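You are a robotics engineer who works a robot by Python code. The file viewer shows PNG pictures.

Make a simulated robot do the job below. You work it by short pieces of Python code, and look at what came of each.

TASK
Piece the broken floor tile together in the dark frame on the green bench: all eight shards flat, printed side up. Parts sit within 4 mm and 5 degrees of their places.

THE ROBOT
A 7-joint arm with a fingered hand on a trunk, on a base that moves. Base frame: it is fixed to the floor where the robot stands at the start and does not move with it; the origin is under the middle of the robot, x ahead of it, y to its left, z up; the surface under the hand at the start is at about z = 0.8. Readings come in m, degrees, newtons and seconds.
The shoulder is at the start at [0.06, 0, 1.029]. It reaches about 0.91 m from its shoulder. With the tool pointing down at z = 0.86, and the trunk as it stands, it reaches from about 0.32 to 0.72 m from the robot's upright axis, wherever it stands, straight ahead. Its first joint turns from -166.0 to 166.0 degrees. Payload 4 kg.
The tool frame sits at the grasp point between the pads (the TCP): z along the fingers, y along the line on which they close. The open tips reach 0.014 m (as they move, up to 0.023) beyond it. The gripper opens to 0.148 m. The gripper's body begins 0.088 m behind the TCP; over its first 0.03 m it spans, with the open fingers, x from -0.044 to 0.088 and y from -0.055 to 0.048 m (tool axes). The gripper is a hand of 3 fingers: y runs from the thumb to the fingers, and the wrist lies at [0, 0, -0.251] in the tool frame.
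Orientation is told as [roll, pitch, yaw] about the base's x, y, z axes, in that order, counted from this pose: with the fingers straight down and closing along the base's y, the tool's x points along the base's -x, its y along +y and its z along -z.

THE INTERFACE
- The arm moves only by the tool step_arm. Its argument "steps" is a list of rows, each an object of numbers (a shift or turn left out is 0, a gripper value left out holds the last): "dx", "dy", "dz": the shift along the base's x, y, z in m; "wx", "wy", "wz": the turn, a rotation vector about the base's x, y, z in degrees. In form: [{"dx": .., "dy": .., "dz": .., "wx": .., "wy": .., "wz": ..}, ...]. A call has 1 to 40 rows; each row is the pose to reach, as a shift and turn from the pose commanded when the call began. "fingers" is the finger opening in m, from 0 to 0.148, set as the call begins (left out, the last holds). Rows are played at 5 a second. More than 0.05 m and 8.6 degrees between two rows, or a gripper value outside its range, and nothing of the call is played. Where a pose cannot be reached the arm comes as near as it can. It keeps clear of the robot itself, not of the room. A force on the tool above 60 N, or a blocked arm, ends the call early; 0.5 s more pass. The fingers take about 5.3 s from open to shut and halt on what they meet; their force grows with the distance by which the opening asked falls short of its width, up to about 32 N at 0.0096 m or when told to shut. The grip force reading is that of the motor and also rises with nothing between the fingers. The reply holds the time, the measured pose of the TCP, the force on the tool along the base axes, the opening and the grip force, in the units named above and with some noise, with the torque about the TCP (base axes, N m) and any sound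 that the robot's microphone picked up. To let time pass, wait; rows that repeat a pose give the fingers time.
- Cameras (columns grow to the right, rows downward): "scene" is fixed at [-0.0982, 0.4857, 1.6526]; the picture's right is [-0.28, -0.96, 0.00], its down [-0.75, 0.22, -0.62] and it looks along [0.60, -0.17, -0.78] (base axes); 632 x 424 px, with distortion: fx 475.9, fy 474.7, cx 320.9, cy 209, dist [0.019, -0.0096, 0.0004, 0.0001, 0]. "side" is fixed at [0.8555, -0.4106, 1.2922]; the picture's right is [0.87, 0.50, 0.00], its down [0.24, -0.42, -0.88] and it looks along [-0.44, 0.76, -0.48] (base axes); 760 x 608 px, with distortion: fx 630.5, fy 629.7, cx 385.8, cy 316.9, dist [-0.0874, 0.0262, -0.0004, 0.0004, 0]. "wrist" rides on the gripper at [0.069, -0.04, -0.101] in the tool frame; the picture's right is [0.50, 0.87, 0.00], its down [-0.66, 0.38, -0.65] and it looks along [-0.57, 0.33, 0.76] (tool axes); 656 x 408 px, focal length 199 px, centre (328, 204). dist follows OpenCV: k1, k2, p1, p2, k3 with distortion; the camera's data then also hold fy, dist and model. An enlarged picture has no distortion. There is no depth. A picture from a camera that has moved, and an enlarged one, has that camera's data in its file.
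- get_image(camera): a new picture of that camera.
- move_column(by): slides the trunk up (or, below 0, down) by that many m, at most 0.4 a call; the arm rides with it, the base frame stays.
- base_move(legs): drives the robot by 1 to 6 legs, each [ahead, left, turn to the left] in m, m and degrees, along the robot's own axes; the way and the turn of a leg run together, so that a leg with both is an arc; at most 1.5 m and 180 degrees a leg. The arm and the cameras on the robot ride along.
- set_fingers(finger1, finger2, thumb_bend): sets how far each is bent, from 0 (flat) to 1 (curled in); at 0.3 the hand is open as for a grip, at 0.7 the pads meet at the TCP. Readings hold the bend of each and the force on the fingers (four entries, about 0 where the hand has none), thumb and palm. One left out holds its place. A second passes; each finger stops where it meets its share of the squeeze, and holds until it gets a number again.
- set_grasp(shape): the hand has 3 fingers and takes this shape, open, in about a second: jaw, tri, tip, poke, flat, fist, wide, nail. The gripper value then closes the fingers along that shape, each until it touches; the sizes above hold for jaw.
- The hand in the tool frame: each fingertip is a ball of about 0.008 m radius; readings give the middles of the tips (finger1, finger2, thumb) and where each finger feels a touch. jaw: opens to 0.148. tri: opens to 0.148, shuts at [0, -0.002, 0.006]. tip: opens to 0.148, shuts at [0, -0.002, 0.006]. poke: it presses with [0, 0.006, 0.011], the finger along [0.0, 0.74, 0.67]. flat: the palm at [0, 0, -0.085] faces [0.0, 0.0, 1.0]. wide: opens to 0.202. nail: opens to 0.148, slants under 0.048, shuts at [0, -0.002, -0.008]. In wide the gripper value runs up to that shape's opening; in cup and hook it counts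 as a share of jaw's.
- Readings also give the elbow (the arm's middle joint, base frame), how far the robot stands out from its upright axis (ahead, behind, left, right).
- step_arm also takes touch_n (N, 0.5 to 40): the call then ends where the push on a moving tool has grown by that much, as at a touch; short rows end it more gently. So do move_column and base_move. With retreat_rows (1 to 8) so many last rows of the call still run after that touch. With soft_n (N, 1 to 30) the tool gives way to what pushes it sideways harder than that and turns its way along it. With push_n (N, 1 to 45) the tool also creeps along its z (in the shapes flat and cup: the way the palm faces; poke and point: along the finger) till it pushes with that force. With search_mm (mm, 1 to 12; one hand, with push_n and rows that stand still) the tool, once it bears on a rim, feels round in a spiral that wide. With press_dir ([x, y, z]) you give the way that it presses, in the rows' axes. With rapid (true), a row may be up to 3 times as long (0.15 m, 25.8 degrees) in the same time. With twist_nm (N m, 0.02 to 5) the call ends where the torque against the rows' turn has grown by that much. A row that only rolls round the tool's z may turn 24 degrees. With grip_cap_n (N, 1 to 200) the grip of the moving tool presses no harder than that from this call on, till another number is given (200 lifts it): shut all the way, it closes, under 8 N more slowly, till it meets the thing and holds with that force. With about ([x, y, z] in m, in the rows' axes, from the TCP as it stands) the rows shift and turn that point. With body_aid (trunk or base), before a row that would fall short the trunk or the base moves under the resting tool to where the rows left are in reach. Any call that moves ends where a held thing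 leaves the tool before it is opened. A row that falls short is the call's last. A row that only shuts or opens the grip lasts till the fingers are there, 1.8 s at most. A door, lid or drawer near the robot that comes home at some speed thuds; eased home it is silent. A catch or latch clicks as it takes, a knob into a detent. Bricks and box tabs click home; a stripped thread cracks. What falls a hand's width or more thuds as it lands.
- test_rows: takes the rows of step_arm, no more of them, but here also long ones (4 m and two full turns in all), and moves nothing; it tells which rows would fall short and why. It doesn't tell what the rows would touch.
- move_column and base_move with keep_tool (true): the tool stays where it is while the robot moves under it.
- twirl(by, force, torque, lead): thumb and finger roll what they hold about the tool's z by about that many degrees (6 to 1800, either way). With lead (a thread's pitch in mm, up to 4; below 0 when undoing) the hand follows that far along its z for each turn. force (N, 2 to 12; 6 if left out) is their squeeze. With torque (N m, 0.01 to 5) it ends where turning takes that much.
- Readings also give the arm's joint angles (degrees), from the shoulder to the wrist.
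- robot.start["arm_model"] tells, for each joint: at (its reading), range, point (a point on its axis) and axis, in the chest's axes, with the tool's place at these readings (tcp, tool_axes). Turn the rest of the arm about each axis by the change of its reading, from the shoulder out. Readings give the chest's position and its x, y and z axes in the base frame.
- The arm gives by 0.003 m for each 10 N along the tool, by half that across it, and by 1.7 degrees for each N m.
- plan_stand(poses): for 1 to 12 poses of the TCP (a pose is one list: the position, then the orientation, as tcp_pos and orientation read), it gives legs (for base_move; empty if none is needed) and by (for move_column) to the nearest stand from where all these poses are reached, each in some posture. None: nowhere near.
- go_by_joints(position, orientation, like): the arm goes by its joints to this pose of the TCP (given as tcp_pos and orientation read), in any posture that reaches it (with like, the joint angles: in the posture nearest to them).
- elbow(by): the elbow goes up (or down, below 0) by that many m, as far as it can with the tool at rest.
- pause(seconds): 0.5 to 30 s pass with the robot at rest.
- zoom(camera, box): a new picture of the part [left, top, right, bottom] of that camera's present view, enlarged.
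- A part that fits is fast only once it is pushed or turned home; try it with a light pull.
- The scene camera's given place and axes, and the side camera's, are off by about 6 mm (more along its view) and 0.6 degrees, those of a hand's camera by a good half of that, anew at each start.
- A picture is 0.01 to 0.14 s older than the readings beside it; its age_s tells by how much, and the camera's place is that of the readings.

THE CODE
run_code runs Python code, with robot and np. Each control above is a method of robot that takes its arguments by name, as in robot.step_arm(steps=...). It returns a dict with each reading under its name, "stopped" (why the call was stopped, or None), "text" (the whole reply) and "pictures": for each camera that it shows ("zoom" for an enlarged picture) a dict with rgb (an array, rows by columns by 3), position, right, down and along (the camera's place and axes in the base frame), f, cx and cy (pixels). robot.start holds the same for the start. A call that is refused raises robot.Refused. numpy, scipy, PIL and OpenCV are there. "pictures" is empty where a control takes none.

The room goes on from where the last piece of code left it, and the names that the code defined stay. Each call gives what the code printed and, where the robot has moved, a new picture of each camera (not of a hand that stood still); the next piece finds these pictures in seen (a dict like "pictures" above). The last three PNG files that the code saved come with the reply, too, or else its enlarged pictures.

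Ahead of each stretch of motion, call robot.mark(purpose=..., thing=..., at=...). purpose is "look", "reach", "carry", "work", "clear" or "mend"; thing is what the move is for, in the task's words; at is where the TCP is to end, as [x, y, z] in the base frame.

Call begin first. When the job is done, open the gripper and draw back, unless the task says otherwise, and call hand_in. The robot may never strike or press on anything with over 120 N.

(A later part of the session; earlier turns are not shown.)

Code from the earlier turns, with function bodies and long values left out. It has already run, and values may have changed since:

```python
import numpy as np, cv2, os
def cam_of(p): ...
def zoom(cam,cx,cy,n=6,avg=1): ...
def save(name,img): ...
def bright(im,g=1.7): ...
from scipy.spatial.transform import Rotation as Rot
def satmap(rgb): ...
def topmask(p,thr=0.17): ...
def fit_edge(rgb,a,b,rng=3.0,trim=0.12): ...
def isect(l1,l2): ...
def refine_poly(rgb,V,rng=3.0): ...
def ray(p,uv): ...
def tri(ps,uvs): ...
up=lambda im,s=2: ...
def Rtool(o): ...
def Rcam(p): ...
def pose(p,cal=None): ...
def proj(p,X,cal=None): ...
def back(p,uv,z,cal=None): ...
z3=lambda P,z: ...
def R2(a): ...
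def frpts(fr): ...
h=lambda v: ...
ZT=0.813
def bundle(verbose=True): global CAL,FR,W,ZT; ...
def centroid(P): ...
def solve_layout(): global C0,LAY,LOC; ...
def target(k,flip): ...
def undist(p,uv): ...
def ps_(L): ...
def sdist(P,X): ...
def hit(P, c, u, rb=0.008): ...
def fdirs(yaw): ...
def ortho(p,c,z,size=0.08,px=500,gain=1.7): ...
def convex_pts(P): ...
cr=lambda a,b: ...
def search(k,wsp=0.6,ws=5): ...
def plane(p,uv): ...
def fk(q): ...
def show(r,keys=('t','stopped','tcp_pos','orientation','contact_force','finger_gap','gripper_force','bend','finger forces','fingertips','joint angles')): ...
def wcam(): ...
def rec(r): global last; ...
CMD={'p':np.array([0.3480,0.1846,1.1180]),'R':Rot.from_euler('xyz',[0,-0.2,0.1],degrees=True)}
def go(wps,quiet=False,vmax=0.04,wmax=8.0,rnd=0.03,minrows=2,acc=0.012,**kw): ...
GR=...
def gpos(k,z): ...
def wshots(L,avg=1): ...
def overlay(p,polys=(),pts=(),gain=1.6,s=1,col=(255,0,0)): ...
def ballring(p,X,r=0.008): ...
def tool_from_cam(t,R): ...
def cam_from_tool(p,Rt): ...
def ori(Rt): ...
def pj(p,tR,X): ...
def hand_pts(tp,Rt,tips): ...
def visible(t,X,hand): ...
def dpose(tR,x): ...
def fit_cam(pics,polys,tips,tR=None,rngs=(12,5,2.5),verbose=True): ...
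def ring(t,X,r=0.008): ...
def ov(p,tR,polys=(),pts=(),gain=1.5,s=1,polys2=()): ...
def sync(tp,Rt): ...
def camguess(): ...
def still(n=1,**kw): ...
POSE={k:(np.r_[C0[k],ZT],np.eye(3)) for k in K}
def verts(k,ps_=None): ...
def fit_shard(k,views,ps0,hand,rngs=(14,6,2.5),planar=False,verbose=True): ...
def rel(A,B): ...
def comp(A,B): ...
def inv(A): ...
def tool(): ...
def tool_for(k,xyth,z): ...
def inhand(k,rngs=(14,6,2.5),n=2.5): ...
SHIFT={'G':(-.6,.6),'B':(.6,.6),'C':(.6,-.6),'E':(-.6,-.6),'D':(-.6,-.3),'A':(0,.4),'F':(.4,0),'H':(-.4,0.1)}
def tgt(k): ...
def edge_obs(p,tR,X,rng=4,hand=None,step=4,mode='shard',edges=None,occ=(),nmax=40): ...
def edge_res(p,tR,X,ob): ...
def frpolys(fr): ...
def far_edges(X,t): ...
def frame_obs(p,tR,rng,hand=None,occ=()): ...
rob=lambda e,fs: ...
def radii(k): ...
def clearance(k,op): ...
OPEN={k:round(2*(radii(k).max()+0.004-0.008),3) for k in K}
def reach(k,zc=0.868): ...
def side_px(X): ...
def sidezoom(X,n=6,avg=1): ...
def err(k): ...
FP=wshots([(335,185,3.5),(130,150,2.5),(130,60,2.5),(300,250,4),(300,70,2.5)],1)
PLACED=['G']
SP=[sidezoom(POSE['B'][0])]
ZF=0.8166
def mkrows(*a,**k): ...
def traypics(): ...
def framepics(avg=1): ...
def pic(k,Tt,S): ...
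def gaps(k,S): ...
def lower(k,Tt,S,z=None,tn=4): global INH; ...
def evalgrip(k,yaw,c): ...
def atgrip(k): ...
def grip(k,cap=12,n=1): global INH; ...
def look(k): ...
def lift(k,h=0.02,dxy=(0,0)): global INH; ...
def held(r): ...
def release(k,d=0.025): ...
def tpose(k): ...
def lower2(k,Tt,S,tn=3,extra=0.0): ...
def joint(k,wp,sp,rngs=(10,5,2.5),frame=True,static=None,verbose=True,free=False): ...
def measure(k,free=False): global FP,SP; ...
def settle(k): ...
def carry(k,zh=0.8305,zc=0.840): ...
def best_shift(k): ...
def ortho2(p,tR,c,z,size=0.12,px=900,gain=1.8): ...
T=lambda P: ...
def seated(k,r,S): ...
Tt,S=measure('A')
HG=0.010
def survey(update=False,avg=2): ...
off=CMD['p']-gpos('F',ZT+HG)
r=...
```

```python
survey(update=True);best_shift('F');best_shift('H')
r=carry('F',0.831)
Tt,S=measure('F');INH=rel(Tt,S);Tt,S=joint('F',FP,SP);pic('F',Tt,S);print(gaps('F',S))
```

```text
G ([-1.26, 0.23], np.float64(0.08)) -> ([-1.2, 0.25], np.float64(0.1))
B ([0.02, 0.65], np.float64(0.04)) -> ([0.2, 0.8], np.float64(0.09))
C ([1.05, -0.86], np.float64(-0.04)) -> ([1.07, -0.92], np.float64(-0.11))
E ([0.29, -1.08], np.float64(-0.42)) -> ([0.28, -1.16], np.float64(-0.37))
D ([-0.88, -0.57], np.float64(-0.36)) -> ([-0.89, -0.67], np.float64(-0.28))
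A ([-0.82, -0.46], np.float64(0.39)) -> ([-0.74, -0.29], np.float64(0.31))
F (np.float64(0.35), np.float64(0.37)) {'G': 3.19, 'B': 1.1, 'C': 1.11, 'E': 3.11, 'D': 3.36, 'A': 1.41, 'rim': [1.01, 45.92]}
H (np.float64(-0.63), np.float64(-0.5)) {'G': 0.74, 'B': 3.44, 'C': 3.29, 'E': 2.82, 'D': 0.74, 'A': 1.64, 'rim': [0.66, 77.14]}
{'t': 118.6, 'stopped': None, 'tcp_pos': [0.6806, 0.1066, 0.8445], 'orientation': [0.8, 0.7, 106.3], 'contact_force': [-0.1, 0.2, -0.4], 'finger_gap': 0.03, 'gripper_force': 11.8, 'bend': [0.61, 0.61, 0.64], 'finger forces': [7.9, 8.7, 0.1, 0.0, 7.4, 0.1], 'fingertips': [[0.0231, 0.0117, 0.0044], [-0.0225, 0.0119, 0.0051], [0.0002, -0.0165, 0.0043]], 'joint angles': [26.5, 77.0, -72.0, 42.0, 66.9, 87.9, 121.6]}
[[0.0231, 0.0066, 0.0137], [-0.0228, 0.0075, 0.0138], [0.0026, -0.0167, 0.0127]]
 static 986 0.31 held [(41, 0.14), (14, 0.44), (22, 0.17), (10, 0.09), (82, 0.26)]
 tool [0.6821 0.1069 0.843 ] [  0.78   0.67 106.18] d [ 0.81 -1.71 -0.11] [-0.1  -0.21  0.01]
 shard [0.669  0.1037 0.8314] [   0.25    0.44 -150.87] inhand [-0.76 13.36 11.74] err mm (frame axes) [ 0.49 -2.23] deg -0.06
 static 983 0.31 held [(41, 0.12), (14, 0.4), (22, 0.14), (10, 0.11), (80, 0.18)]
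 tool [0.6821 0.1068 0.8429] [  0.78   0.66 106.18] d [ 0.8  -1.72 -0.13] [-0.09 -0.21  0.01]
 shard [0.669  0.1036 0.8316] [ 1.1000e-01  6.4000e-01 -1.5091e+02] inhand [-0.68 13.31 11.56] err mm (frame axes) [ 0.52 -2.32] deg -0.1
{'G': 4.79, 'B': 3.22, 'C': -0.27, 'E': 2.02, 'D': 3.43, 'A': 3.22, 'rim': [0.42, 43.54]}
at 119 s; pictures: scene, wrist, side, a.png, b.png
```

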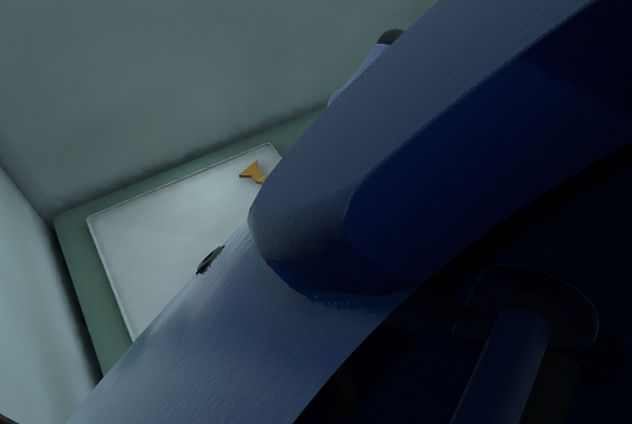

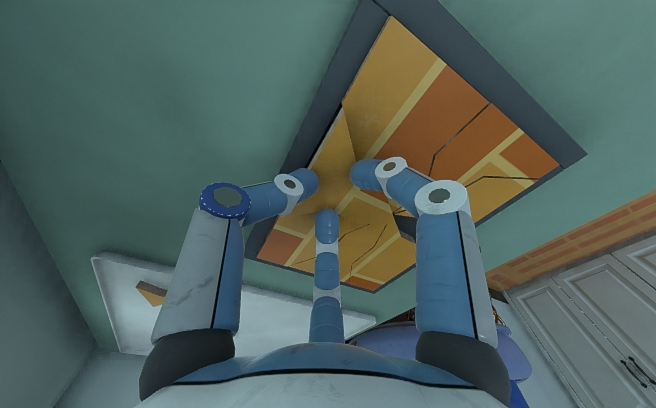

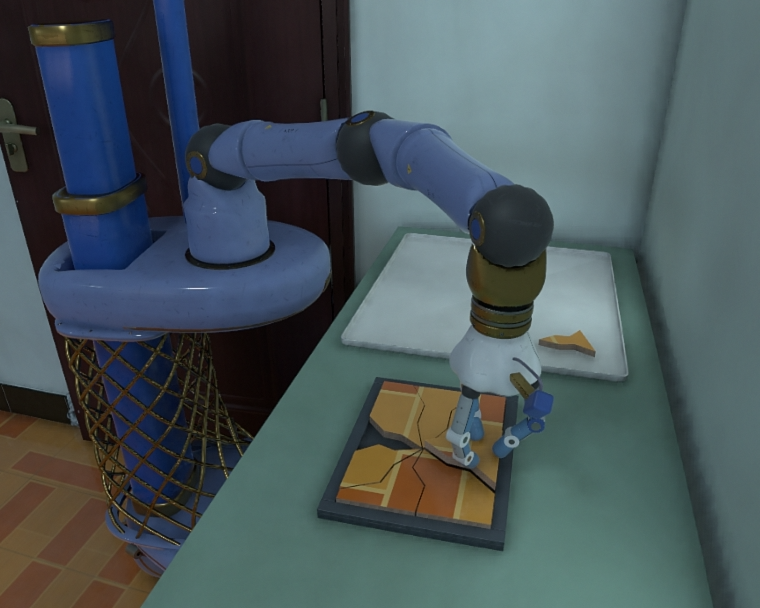

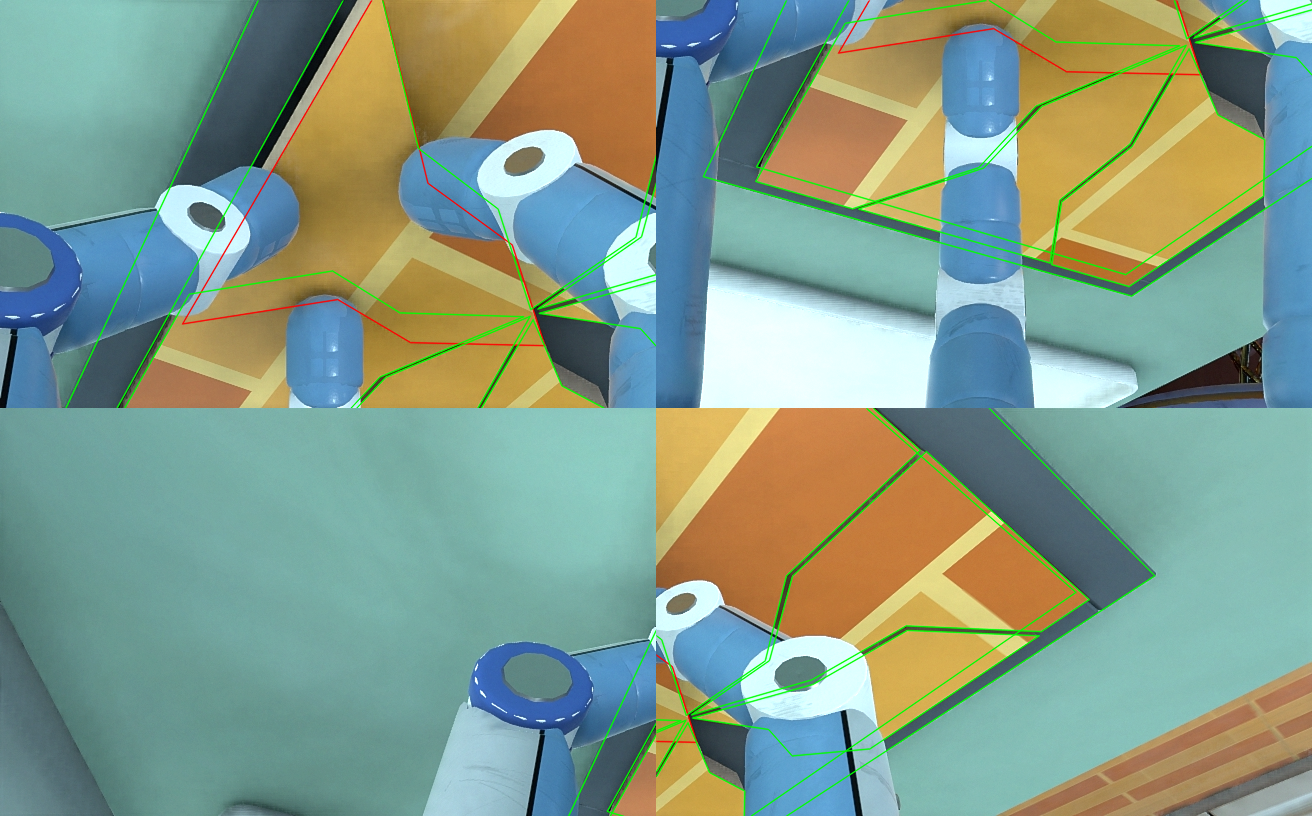

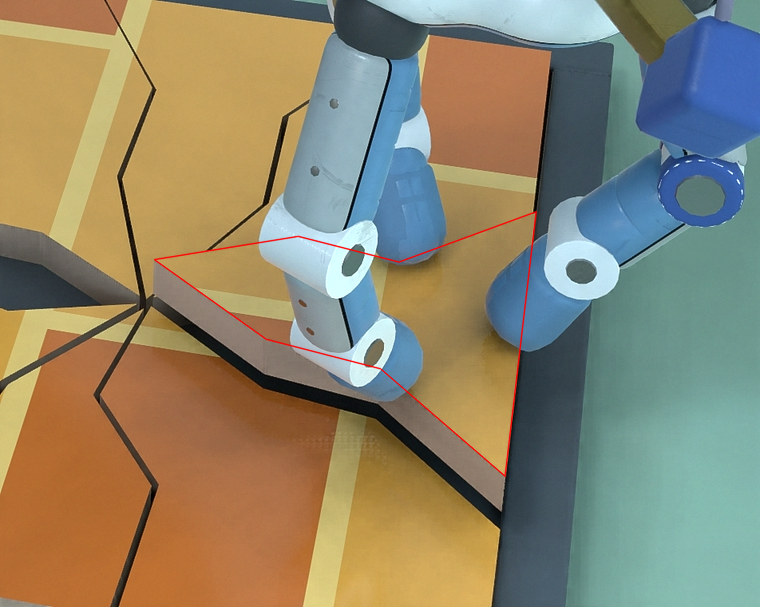

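```python
def align(k,Tt,S,z=0.8283):
    global INH
    sync(*Tt);INH=rel(Tt,S);go([tool_for(k,tgt(k),z)],vmax=0.004,acc=0.004,quiet=True)
    Tt,S=measure(k);pic(k,Tt,S);print(gaps(k,S));return Tt,S
def mingap(k,S):
    g_=gaps(k,S);return min([x for q,x in g_.items() if q!='rim']+g_['rim'])
Tt,S=align('F',Tt,S)
if mingap('F',S)>0.3:
    r=lower2('F',Tt,S,extra=-0.0001);print(r.get('touch'))
    Tt,S=measure('F');pic('F',Tt,S);print(gaps('F',S))
    if seated('F',r,S):
        sync(*Tt);INH=rel(Tt,S);ok=settle('F')
```

```text
vis-cmd mm [ 0.8  -1.72 -0.13] deg [-0.17  0.14  0.  ]
 static 993 0.3 held [(62, 0.2), (17, 0.24), (41, 0.15), (11, 0.2), (81, 0.19)]
 tool [0.6816 0.1092 0.8398] [  1.22   0.38 106.2 ] d [0.55 0.19 0.31] [ 0.36 -0.11 -0.09]
 shard [0.6684 0.106  0.8284] [  -0.23    0.2  -150.85] inhand [-0.77 13.35 11.68] err mm (frame axes) [0.58 0.19] deg -0.04
{'G': 3.7, 'B': 0.88, 'C': 1.64, 'E': 3.65, 'D': 3.98, 'A': 1.83, 'rim': [0.4, 46.09]}
  vis-cmd mm [0.55 0.19 0.31] deg [-0.2  -0.31 -0.09]
{'t': 120.6, 'stopped': None, 'tcp_pos': [0.6795, 0.1092, 0.8319], 'orientation': [1.5, 0.9, 106.3], 'contact_force': [0.6, -0.3, -0.2], 'finger_gap': 0.03, 'gripper_force': 12.2, 'bend': [0.61, 0.61, 0.64], 'finger forces': [7.9, 9.3, 0.0, 0.0, 7.5, 0.1], 'fingertips': [[0.0231, 0.0117, 0.0044], [-0.0225, 0.0119, 0.0051], [0.0002, -0.0165, 0.0043]], 'joint angles': [25.7, 77.8, -71.6, 43.1, 66.6, 86.8, 121.5]}
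[[0.0238, 0.0072, 0.0139], [-0.0218, 0.008, 0.0136], [0.0021, -0.0179, 0.0125]]
 static 1065 0.3 held [(67, 0.17), (20, 0.23), (41, 0.1), (16, 0.12), (81, 0.19)]
 tool [0.6804 0.1089 0.8305] [  1.47   0.8  106.2 ] d [-0.69 -0.04  0.21] [-0.17  0.05 -0.04]
 shard [0.6671 0.1056 0.8191] [ 1.4000e-01 -1.7000e-01 -1.5082e+02] inhand [-0.74 13.35 11.71] err mm (frame axes) [-0.7   0.11] deg -0.01
{'G': 2.49, 'B': 0.56, 'C': 0.72, 'E': 2.79, 'D': 2.86, 'A': 0.74, 'rim': [1.71, 46.03]}
  vis-cmd mm [-0.69 -0.04  0.21] deg [ 0.1   0.15 -0.04]
{'t': 121.9, 'stopped': None, 'tcp_pos': [0.6789, 0.1096, 0.8339], 'orientation': [1.5, 0.9, 106.3], 'contact_force': [0.2, 0.3, 2.8], 'finger_gap': 0.0319, 'gripper_force': 1.4, 'bend': [0.58, 0.58, 0.61], 'finger forces': [0.0, 2.3, 0.0, 0.1, 0.0, 0.0], 'fingertips': [[0.0262, 0.0152, 0.0062], [-0.0262, 0.015, 0.0057], [-0.0002, -0.0243, 0.0061]], 'joint angles': [25.8, 77.8, -71.6, 42.9, 66.6, 87.0, 121.6]}
 static 1382 0.3 held [(151, 0.15), (87, 0.11), (45, 0.15), (28, 0.17), (135, 0.19)]
 tool [0.6804 0.1093 0.8309] [  1.5    0.73 106.18] d [0.03 0.43 0.45] [ 0.06  0.05 -0.02]
 shard [0.668  0.1055 0.8169] [-6.0000e-02  9.0000e-02 -1.5066e+02] inhand [-0.   12.63 14.41] err mm (frame axes) [ 0.09 -0.24] deg 0.15
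  vis-cmd mm [0.03 0.43 0.45] deg [ 0.03 -0.07 -0.02]
F flat ([0.44, 0.13], np.float64(0.15)) {'G': 3.4, 'B': 1.32, 'C': 0.99, 'E': 2.85, 'D': 3.24, 'A': 1.66, 'rim': [0.79, 45.75]}
at 122 s; pictures: scene, wrist, side, a.png, b.png
```

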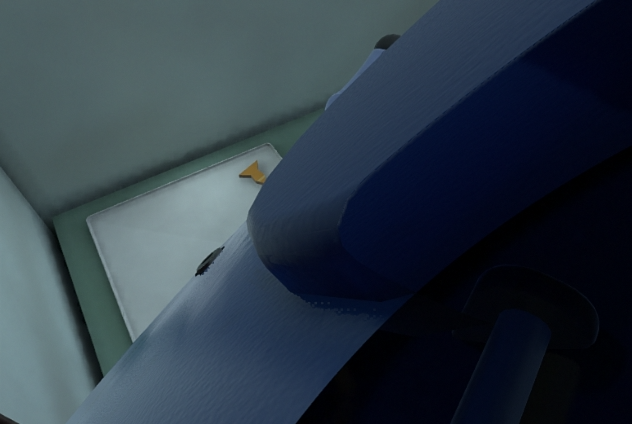

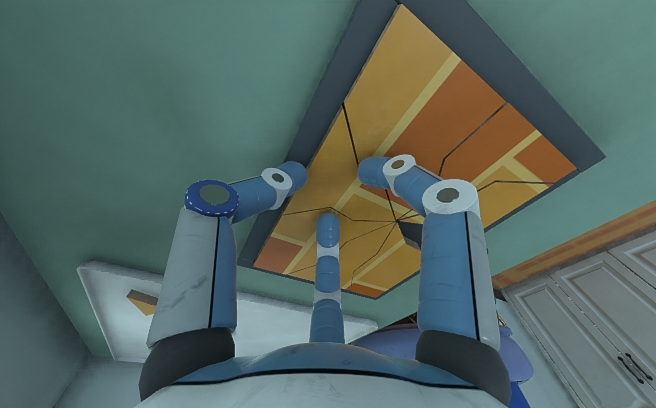

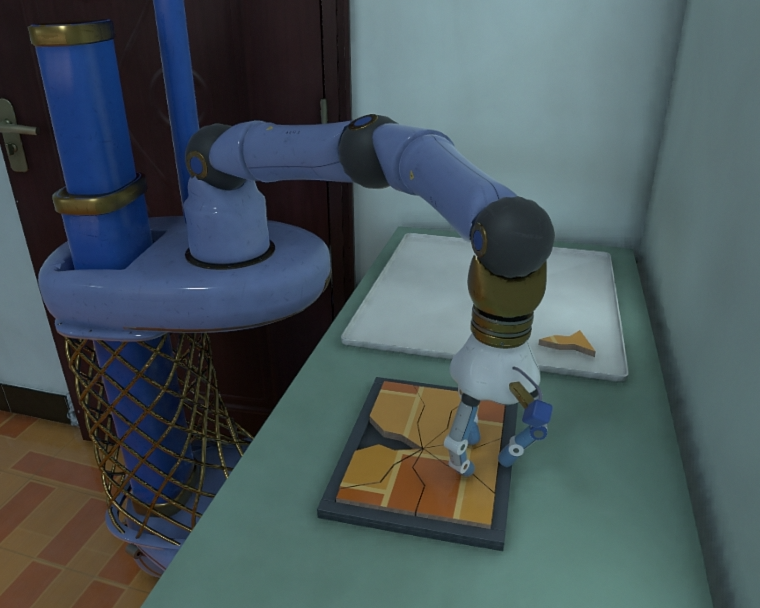

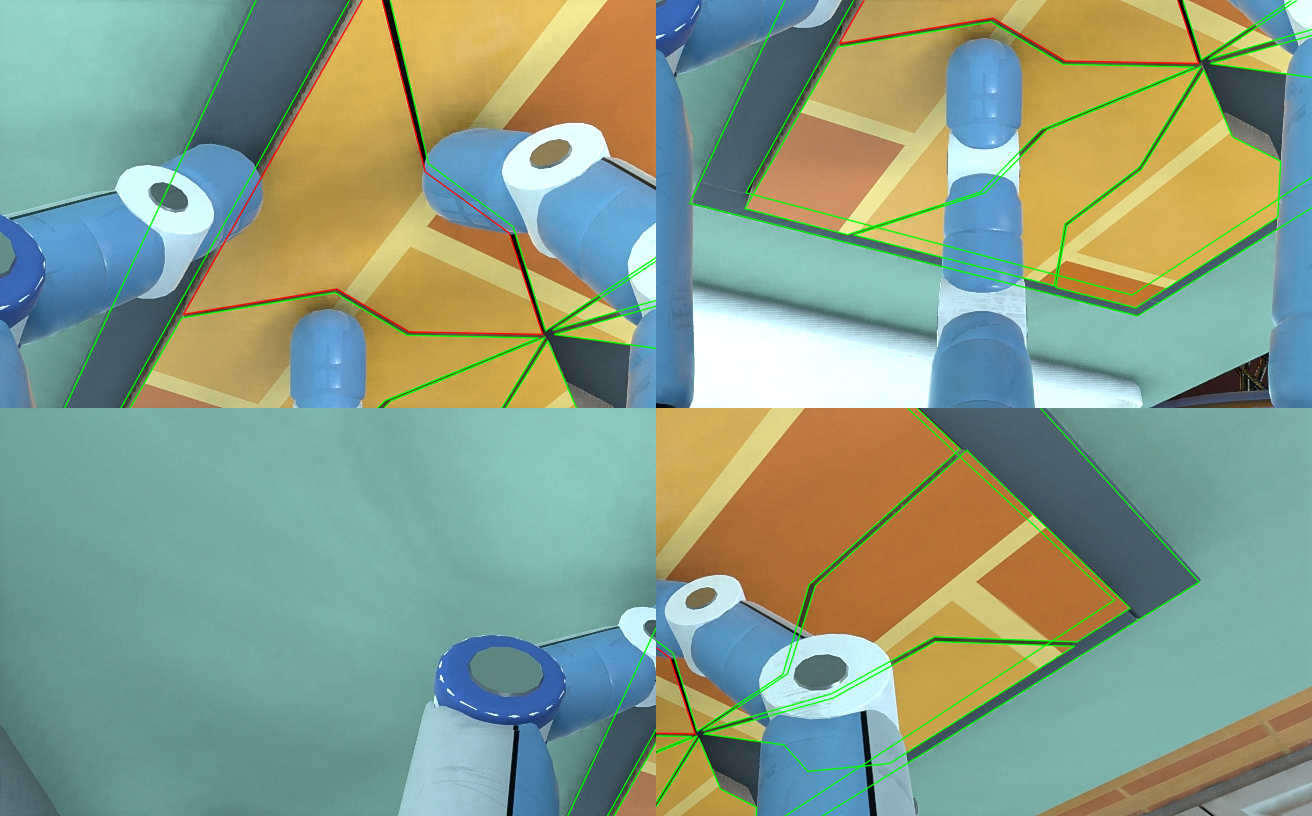

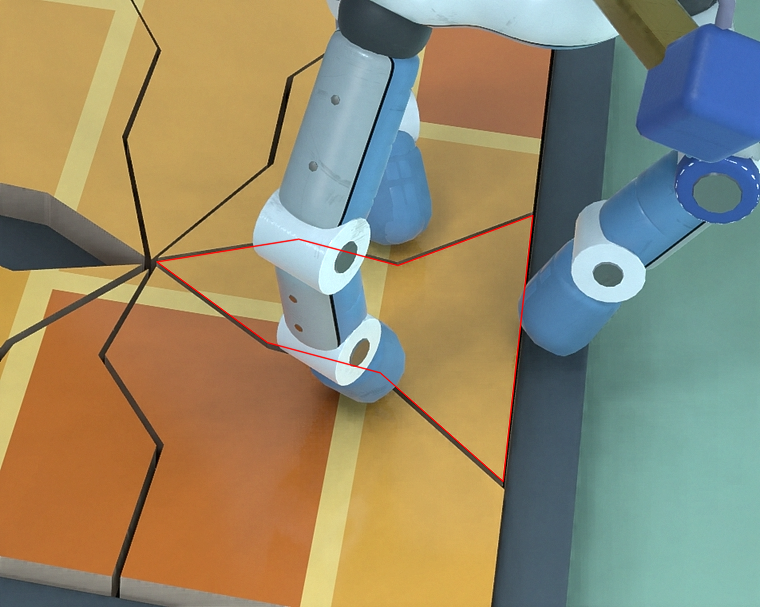

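```python
GR['H']=(-238,[.013,.007]);OPEN['H']=0.044;evalgrip('H',*GR['H'])
r=reach('H',0.86);atgrip('H');survey(update=True);best_shift('H')
off=CMD['p']-gpos('H',ZT+HG)
if np.linalg.norm(off[:2])<0.0016 and abs(off[2])<0.001:
    r=grip('H',n=3)
    if held(r): r=lift('H')
    print(held(r));look('H')
    p1,o1=tool_for('H',tgt('H'),0.84);print(o1,robot.test_rows(steps=mkrows([(p1,o1)])[0])['text'])
```

```text
H -238 [13.  7.] r [24.8 26.4 18.8] ang [-12.  10.   3.] bc [ 0.65  0.65 -0.3 ] dv [ 4.8  5.9 25.2] reach 0.617 0.529
{'t': 125.3, 'stopped': None, 'tcp_pos': [0.7026, 0.4366, 0.8232], 'orientation': [0.1, 0.2, 122.3], 'contact_force': [0.3, 0.6, -0.1], 'finger_gap': 0.0443, 'gripper_force': 0.0, 'bend': [0.58, 0.58, 0.58], 'finger forces': [0.1, 0.1, 0.1, 0.0, 0.0, 0.1], 'fingertips': [[0.0262, 0.0152, 0.0062], [-0.0262, 0.015, 0.0057], [0.0001, -0.0301, 0.0055]], 'joint angles': [-9.6, 75.6, -70.5, 55.4, 66.7, 82.8, 129.8]}
 static 214 0.12 held []
 tool [0.7043 0.4381 0.8219] [8.0000e-02 1.5000e-01 1.2212e+02] d [ 0.29 -0.02 -0.73] [-0.17 -0.01  0.12]
  vis-cmd mm [ 0.29 -0.02 -0.73] deg [0.08 0.15 0.12]
off [ 0.29 -0.02 -0.73]
H -237.8804549287871 [13.3  7. ] r [24.9 26.7 18.5] ang [-12.  10.   3.] bc [ 0.65  0.66 -0.31] dv [ 5.1  6.  25.2] reach 0.618 0.529
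G ([-1.2, 0.25], np.float64(0.1)) -> ([-1.19, 0.24], np.float64(0.09))
B ([0.2, 0.8], np.float64(0.09)) -> ([0.2, 0.81], np.float64(0.09))
C ([1.07, -0.92], np.float64(-0.11)) -> ([1.07, -0.92], np.float64(-0.1))
E ([0.28, -1.16], np.float64(-0.37)) -> ([0.28, -1.16], np.float64(-0.37))
D ([-0.89, -0.67], np.float64(-0.28)) -> ([-0.89, -0.67], np.float64(-0.29))
A ([-0.74, -0.29], np.float64(0.31)) -> ([-0.74, -0.29], np.float64(0.31))
F ([0.44, 0.13], np.float64(0.15)) -> ([0.45, 0.34], np.float64(0.18))
H (np.float64(-0.63), np.float64(-0.5)) {'G': 0.74, 'B': 3.44, 'C': 3.28, 'E': 2.82, 'D': 0.74, 'A': 1.64, 'F': 2.94, 'rim': [0.66, 77.14]}
{'t': 127.4, 'stopped': None, 'tcp_pos': [0.7029, 0.4364, 0.8259], 'orientation': [0.1, 0.2, 122.3], 'contact_force': [-1.0, -0.1, 4.2], 'finger_gap': 0.0214, 'gripper_force': 11.4, 'bend': [0.64, 0.66, 0.65], 'finger forces': [7.6, 9.4, 0.0, 0.0, 6.3, 0.1], 'fingertips': [[0.0172, 0.0085, 0.0055], [-0.0137, 0.0069, 0.0058], [-0.0008, -0.014, 0.0046]], 'joint angles': [-9.6, 75.5, -70.6, 55.4, 66.7, 83.0, 129.8]}
[[0.0155, 0.0072, 0.0133], [-0.0134, 0.0036, 0.0127], [0.0026, -0.0157, 0.0135]] [-0.43, -0.1, 1.77]
  H n 71 q75 0.14 pos [0.6951 0.4315 0.811 ] rpy [-0.45 -0.14 -2.67]
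  in hand [ 0.73 11.29 10.9 ]
{'t': 128.7, 'stopped': None, 'tcp_pos': [0.7018, 0.4356, 0.8437], 'orientation': [0.0, 0.2, 122.3], 'contact_force': [-0.1, -0.1, -0.3], 'finger_gap': 0.0194, 'gripper_force': 8.7, 'bend': [0.64, 0.66, 0.65], 'finger forces': [6.4, 6.9, 0.1, 0.0, 4.8, 0.0], 'fingertips': [[0.0175, 0.0091, 0.0057], [-0.0141, 0.0073, 0.0057], [0.0, -0.0132, 0.0049]], 'joint angles': [-9.4, 73.8, -71.0, 54.8, 65.5, 84.4, 130.2]}
[[0.0165, 0.0061, 0.0144], [-0.0133, 0.0055, 0.0136], [-0.0001, -0.0158, 0.0132]]
  H n 69 q75 0.13 pos [0.6953 0.4319 0.8301] rpy [-0.34 -0.46 -2.99]
  in hand [ 0.48 10.98 11.83]
True
[  0.25215616  -0.39331952 -73.76138741] every row is in reach
fingertips at the last pose, as now bent (base frame): [[0.554, 0.102, 0.848], [0.561, 0.072, 0.848], [0.537, 0.08, 0.849]]
at 129 s; pictures: scene, wrist, side, a.png, b.png
```

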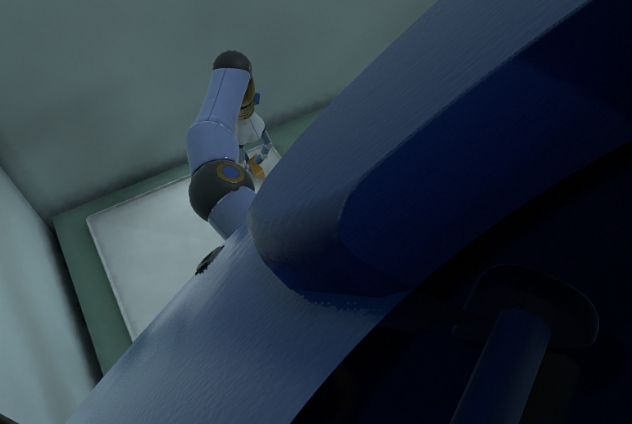

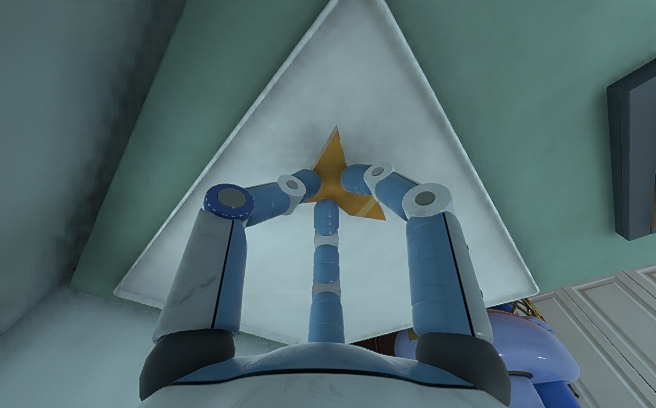

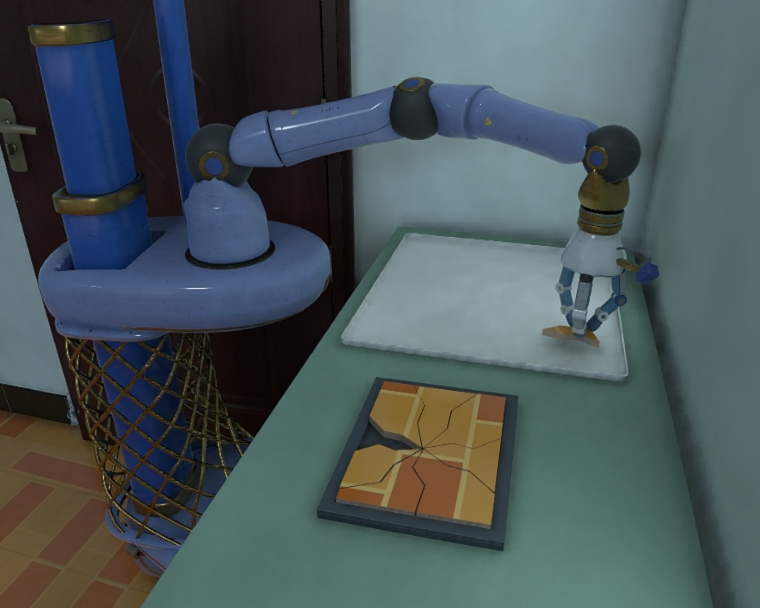

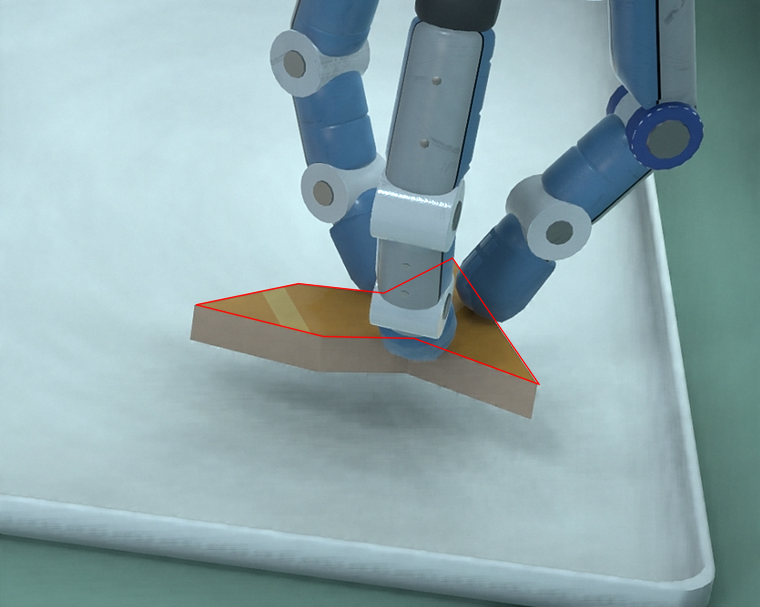

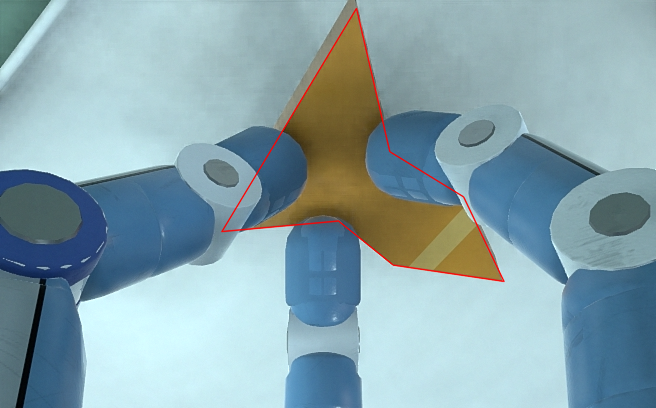

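```python
p1,o1=tool_for('H',tgt('H'),0.831);zz=p1[2]+0.009
r=go([(np.r_[CMD['p'][:2]+(p1[:2]-CMD['p'][:2])*.15,zz],CMD['o']+(o1-CMD['o'])*.08),(np.r_[p1[:2],zz],o1),(p1,o1)],vmax=0.03,acc=0.005,wmax=7.5);print(r.get('touch'))
Tt,S=measure('H');INH=rel(Tt,S);Tt,S=joint('H',FP,SP);pic('H',Tt,S);print(gaps('H',S))
```

```text
{'t': 134.8, 'stopped': None, 'tcp_pos': [0.5513, 0.0841, 0.8458], 'orientation': [0.0, -0.4, -73.5], 'contact_force': [0.3, -0.1, -0.7], 'finger_gap': 0.0203, 'gripper_force': 12.6, 'bend': [0.64, 0.66, 0.65], 'finger forces': [10.0, 9.9, 0.0, 0.0, 8.3, 0.0], 'fingertips': [[0.0169, 0.0095, 0.0044], [-0.0136, 0.0057, 0.0044], [-0.0002, -0.0139, 0.0035]], 'joint angles': [22.8, 52.2, -50.8, 85.6, 43.3, 62.8, -75.4]}
[[0.0157, 0.006, 0.0144], [-0.0126, 0.005, 0.0145], [0.001, -0.015, 0.0132]]
 static 1303 0.32 held [(40, 0.34), (6, 0.69), (27, 0.24), (52, 0.11)]
 tool [0.5504 0.0847 0.8427] [  0.09  -0.35 -73.55] d [-2.01  0.64 -0.09] [-0.01  0.16  0.21]
 shard [0.5606 0.088  0.8311] [  0.4   -0.38 161.09] inhand [ 0.35 10.75 11.58] err mm (frame axes) [-2.01  1.11] deg -0.03
 static 1303 0.32 held [(40, 0.32), (6, 0.69), (27, 0.22), (52, 0.08)]
 tool [0.5504 0.0847 0.8427] [  0.1   -0.35 -73.55] d [-2.01  0.64 -0.1 ] [-0.01  0.16  0.21]
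 shard [0.5607 0.088  0.8311] [  0.47  -0.38 161.1 ] inhand [ 0.34 10.76 11.57] err mm (frame axes) [-2.   1.1] deg -0.03
{'G': 0.53, 'B': 4.99, 'E': 4.92, 'D': 1.42, 'A': 3.19, 'rim': [-1.35, 78.25]}
at 135 s; pictures: scene, wrist, side, a.png, b.png
```

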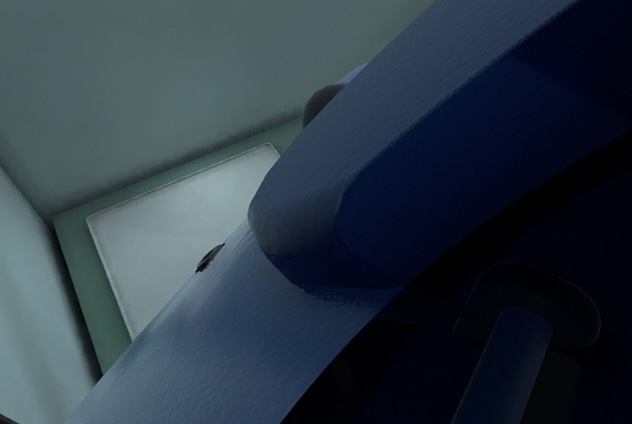

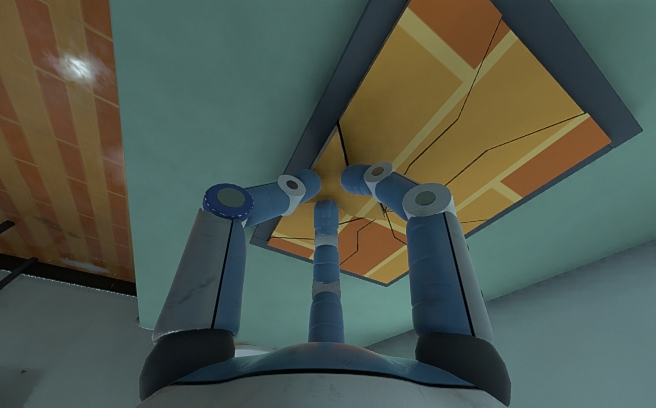

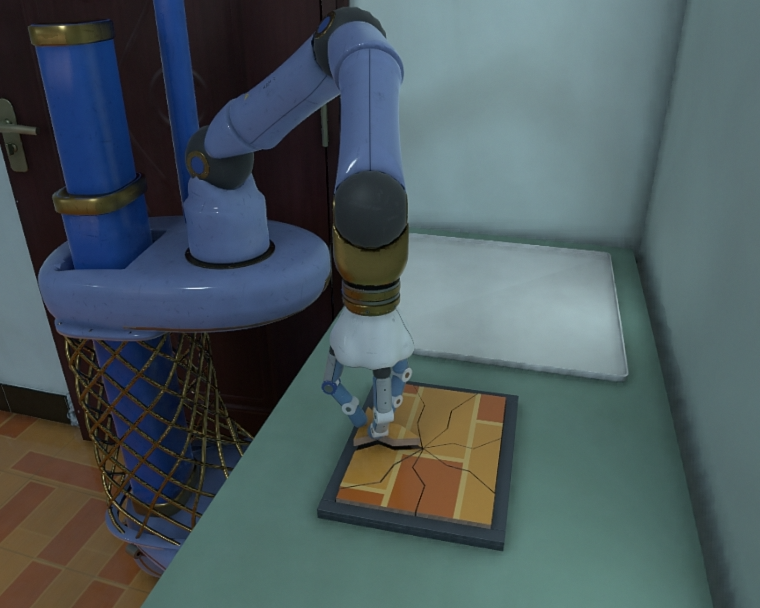

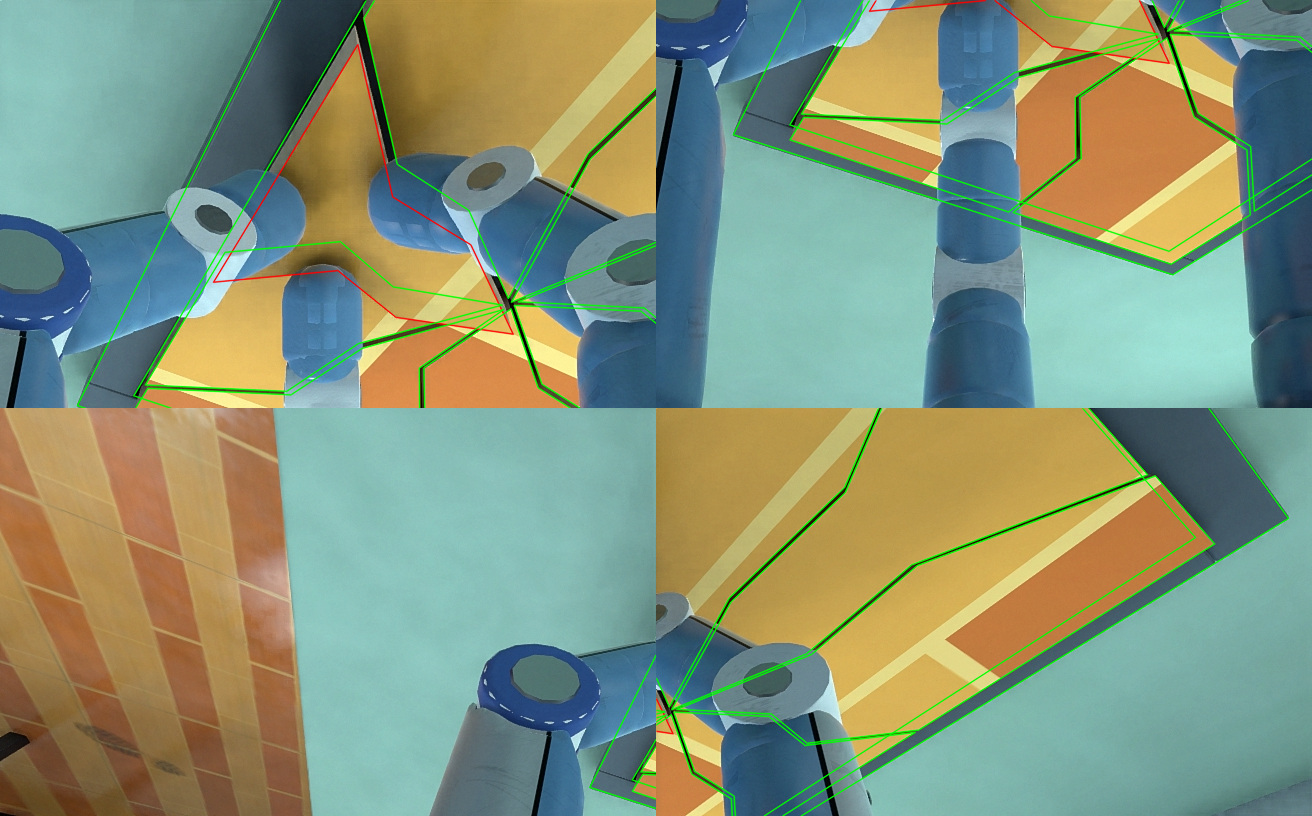

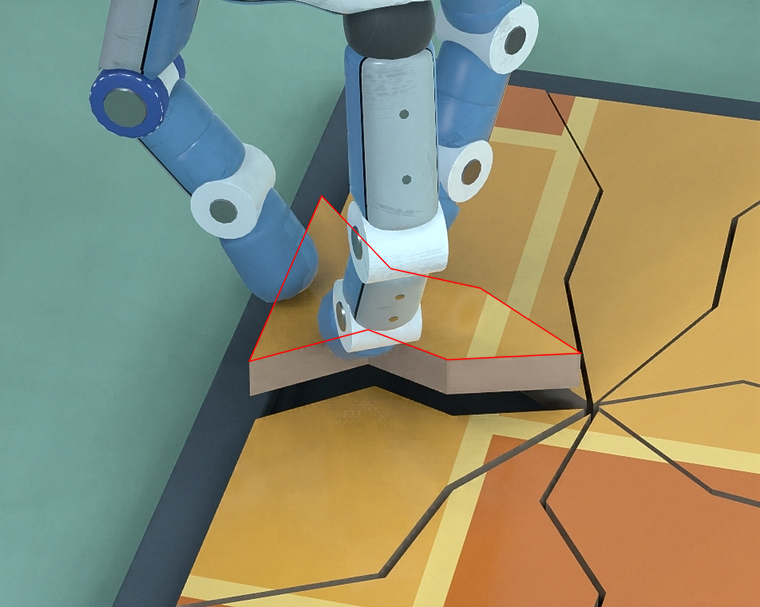

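```python
Tt,S=align('H',Tt,S)
if mingap('H',S)>0.15:
    r=lower2('H',Tt,S,extra=0.0009);print(r.get('touch'))
    Tt,S=measure('H');pic('H',Tt,S);print(gaps('H',S))
```

```text
vis-cmd mm [-2.01  0.64 -0.1 ] deg [-0.16  0.04  0.21]
 static 1305 0.33 held [(42, 0.31), (6, 0.61), (27, 0.18), (53, 0.07)]
 tool [0.5522 0.0843 0.84  ] [  0.8   -0.23 -73.6 ] d [-0.34  0.12  0.28] [ 0.   -0.13 -0.07]
 shard [0.5626 0.0876 0.8286] [-3.0000e-02  1.2000e-01  1.6106e+02] inhand [ 0.34 10.76 11.57] err mm (frame axes) [-0.27  0.2 ] deg -0.06
{'G': 0.74, 'B': 3.61, 'C': 3.59, 'E': 3.09, 'D': 1.04, 'A': 1.83, 'F': 3.21, 'rim': [0.36, 77.36]}
  vis-cmd mm [-0.34  0.12  0.28] deg [ 0.12 -0.03 -0.07]
STOPPED t: 136.8
tcp_pos: [0.5534, 0.0835, 0.8392]
orientation: [0.8, -0.2, -73.4]
contact_force: [-0.2, 0.1, -0.5]
wrist_torque: [0.01, 0.03, 0.01]
finger_gap: 0.0205
gripper_force: 12.1
shape: jaw
bend: [0.64, 0.67, 0.65]
finger forces: [10.2, 11.2, 0.1, 0.0, 9.0, 0.0]
fingertips: [[0.0166, 0.0083, 0.0047], [-0.0136, 0.0057, 0.0044], [0.0004, -0.0156, 0.0041]]
touch: [[0.016, 0.0054, 0.0138], [-0.0132, 0.0033, 0.0126], [0.0006, -0.0152, 0.0131]]
joint angles: [23.6, 52.5, -49.9, 85.4, 44.0, 62.2, -75.7]
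elbow: [0.3746, 0.3287, 1.2154]
joints allow a turn about the tool's z of: [260.0, -160.0]
trunk travel left (down, up): [-0.465, 0.125]
robot x, y, heading: [0.0348, 0.3283, 23.8]
stands out: [0.421, 0.35, 0.341, 0.492]
chest position: [0.0366, 0.329, 1.0289]
chest axes: [[0.9143, 0.4051, -0.0001], [-0.4051, 0.9143, 0.0001], [0.0001, 0.0, 1.0]]
stopped in row 3: the force on the tool changed by as much as was asked; the commanded pose now lies on the row's line, as far along as the tool got
{'t': 136.8, 'stopped': "stopped in row 3: the force on the tool changed by as much as was asked; the commanded pose now lies on the row's line, as far along as the tool got", 'tcp_pos': [0.5534, 0.0835, 0.8392], 'orientation': [0.8, -0.2, -73.4], 'contact_force': [-0.2, 0.1, -0.5], 'finger_gap': 0.0205, 'gripper_force': 12.1, 'bend': [0.64, 0.67, 0.65], 'finger forces': [10.2, 11.2, 0.1, 0.0, 9.0, 0.0], 'fingertips': [[0.0166, 0.0083, 0.0047], [-0.0136, 0.0057, 0.0044], [0.0004, -0.0156, 0.0041]], 'joint angles': [23.6, 52.5, -49.9, 85.4, 44.0, 62.2, -75.7]}
[[0.016, 0.0054, 0.0138], [-0.0132, 0.0033, 0.0126], [0.0006, -0.0152, 0.0131]]
 static 1294 0.32 held [(39, 0.22), (3, 0.84), (28, 0.16), (53, 0.15)]
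 tool [0.5533 0.0835 0.8379] [  0.79  -0.24 -73.61] d [-0.07  0.02 -1.33] [-0.04 -0.   -0.21]
 shard [0.5632 0.0872 0.8268] [-4.0000e-02  5.6000e-01  1.6128e+02] inhand [ 0.79 10.34 11.18] err mm (frame axes) [ 0.2  -0.39] deg 0.16
{'G': 0.99, 'B': 3.41, 'C': 2.99, 'E': 2.48, 'D': 0.26, 'A': 1.61, 'F': 2.76, 'rim': [0.83, 76.68]}
at 137 s; pictures: scene, wrist, side, a.png, b.png
```

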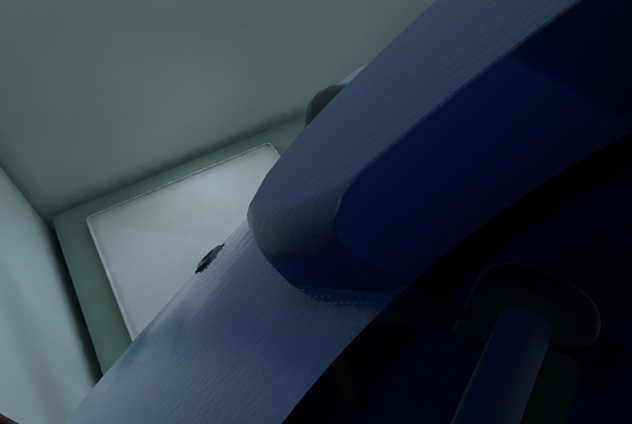

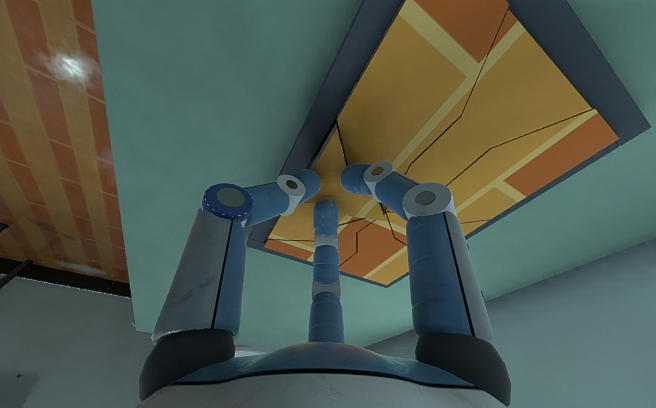

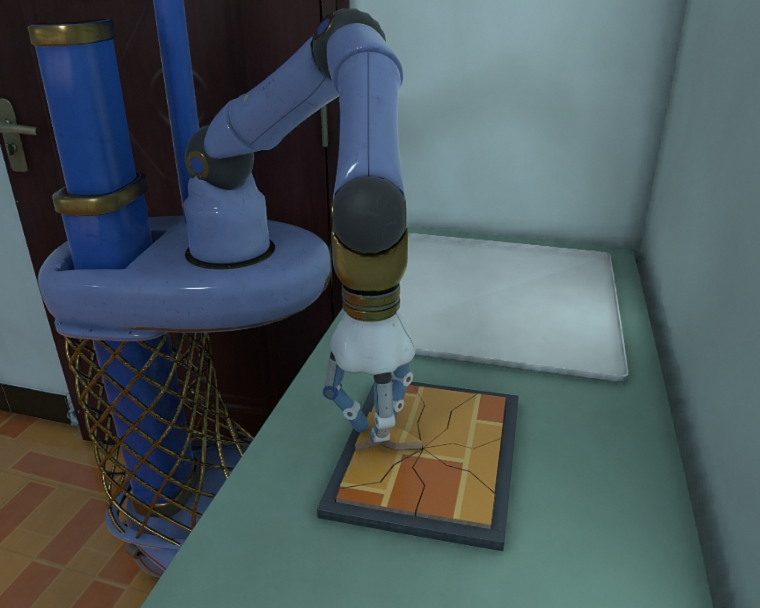

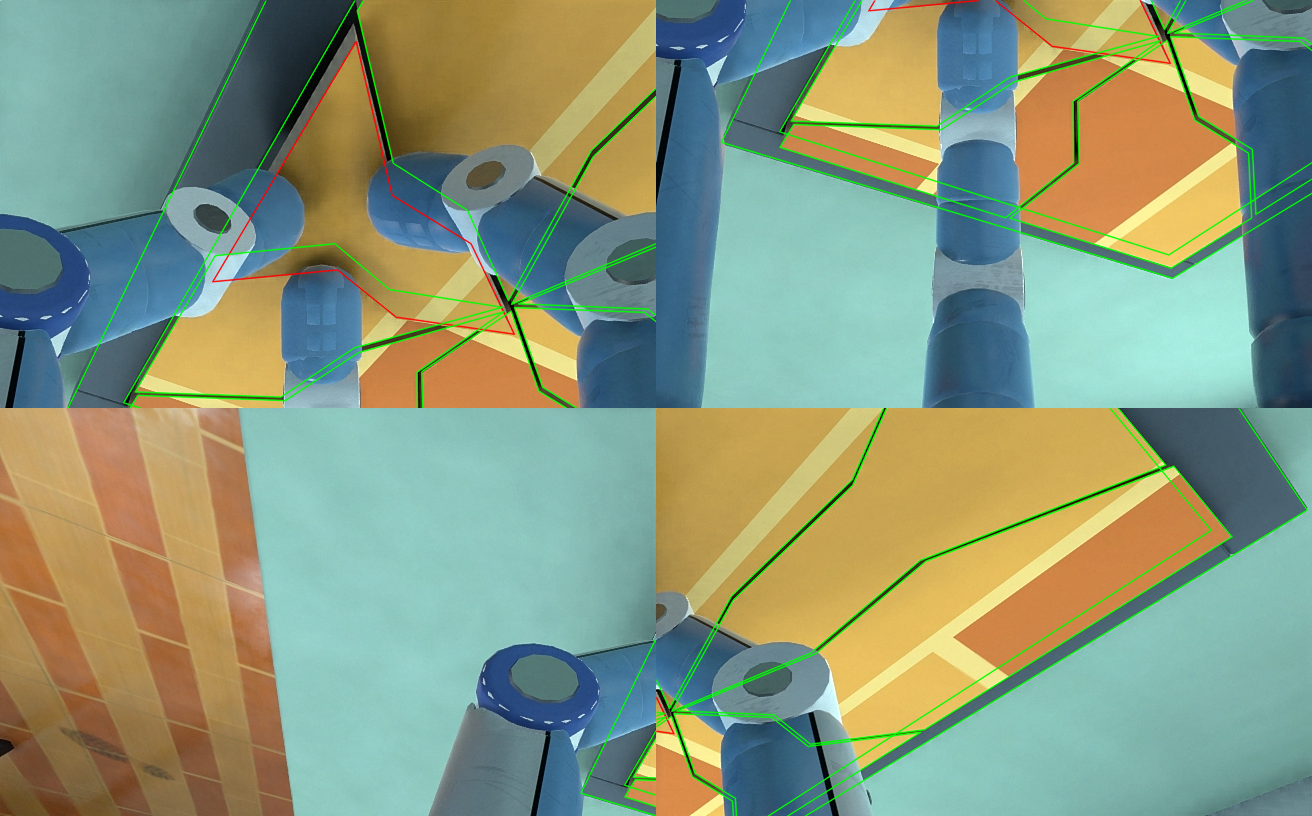

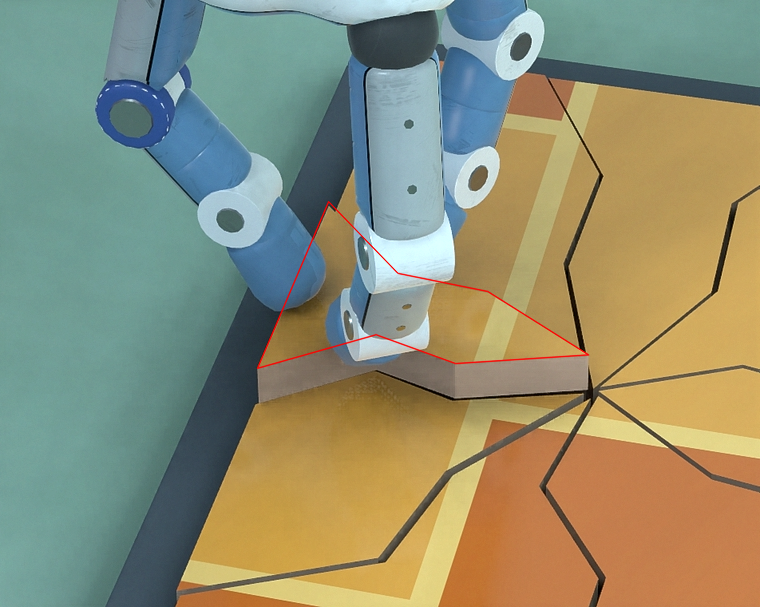

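```python
sync(*Tt);INH=rel(Tt,S);SHIFT['H']=(-.95,-.3);t=tgt('H')
r=go([tool_for('H',t,0.8273),tool_for('H',t,0.8222)],vmax=0.0012,acc=0.002,rnd=0.0002,touch_n=3)
Tt,S=measure('H');pic('H',Tt,S);print(gaps('H',S))
```

```text
vis-cmd mm [-0.07  0.02 -1.33] deg [-0.01 -0.04 -0.21]
{'t': 138.3, 'stopped': None, 'tcp_pos': [0.5525, 0.0834, 0.836], 'orientation': [0.5, 0.0, -73.4], 'contact_force': [-0.1, -0.5, -0.9], 'finger_gap': 0.0205, 'gripper_force': 12.1, 'bend': [0.64, 0.67, 0.65], 'finger forces': [10.3, 11.2, 0.0, 0.1, 9.0, 0.0], 'fingertips': [[0.0166, 0.0083, 0.0047], [-0.0136, 0.0057, 0.0044], [0.0004, -0.0156, 0.0041]], 'joint angles': [23.7, 53.0, -49.7, 85.1, 43.9, 62.3, -75.5]}
 static 1261 0.33 held [(41, 0.34), (5, 0.74), (28, 0.26), (2, 0.22), (52, 0.12)]
 tool [0.5526 0.0842 0.8337] [ 3.60e-01  6.00e-02 -7.36e+01] d [-0.2   0.24  0.34] [ 0.03 -0.04  0.16]
 shard [0.5623 0.0878 0.8225] [4.0000e-02 3.9000e-01 1.6114e+02] inhand [ 0.67 10.34 11.18] err mm (frame axes) [-0.12  0.2 ] deg 0.02
{'G': 0.78, 'B': 3.65, 'C': 3.86, 'E': 3.41, 'D': 1.19, 'A': 1.91, 'F': 3.38, 'rim': [0.23, 77.53]}
at 138 s; pictures: scene, wrist, side, a.png, b.png
```

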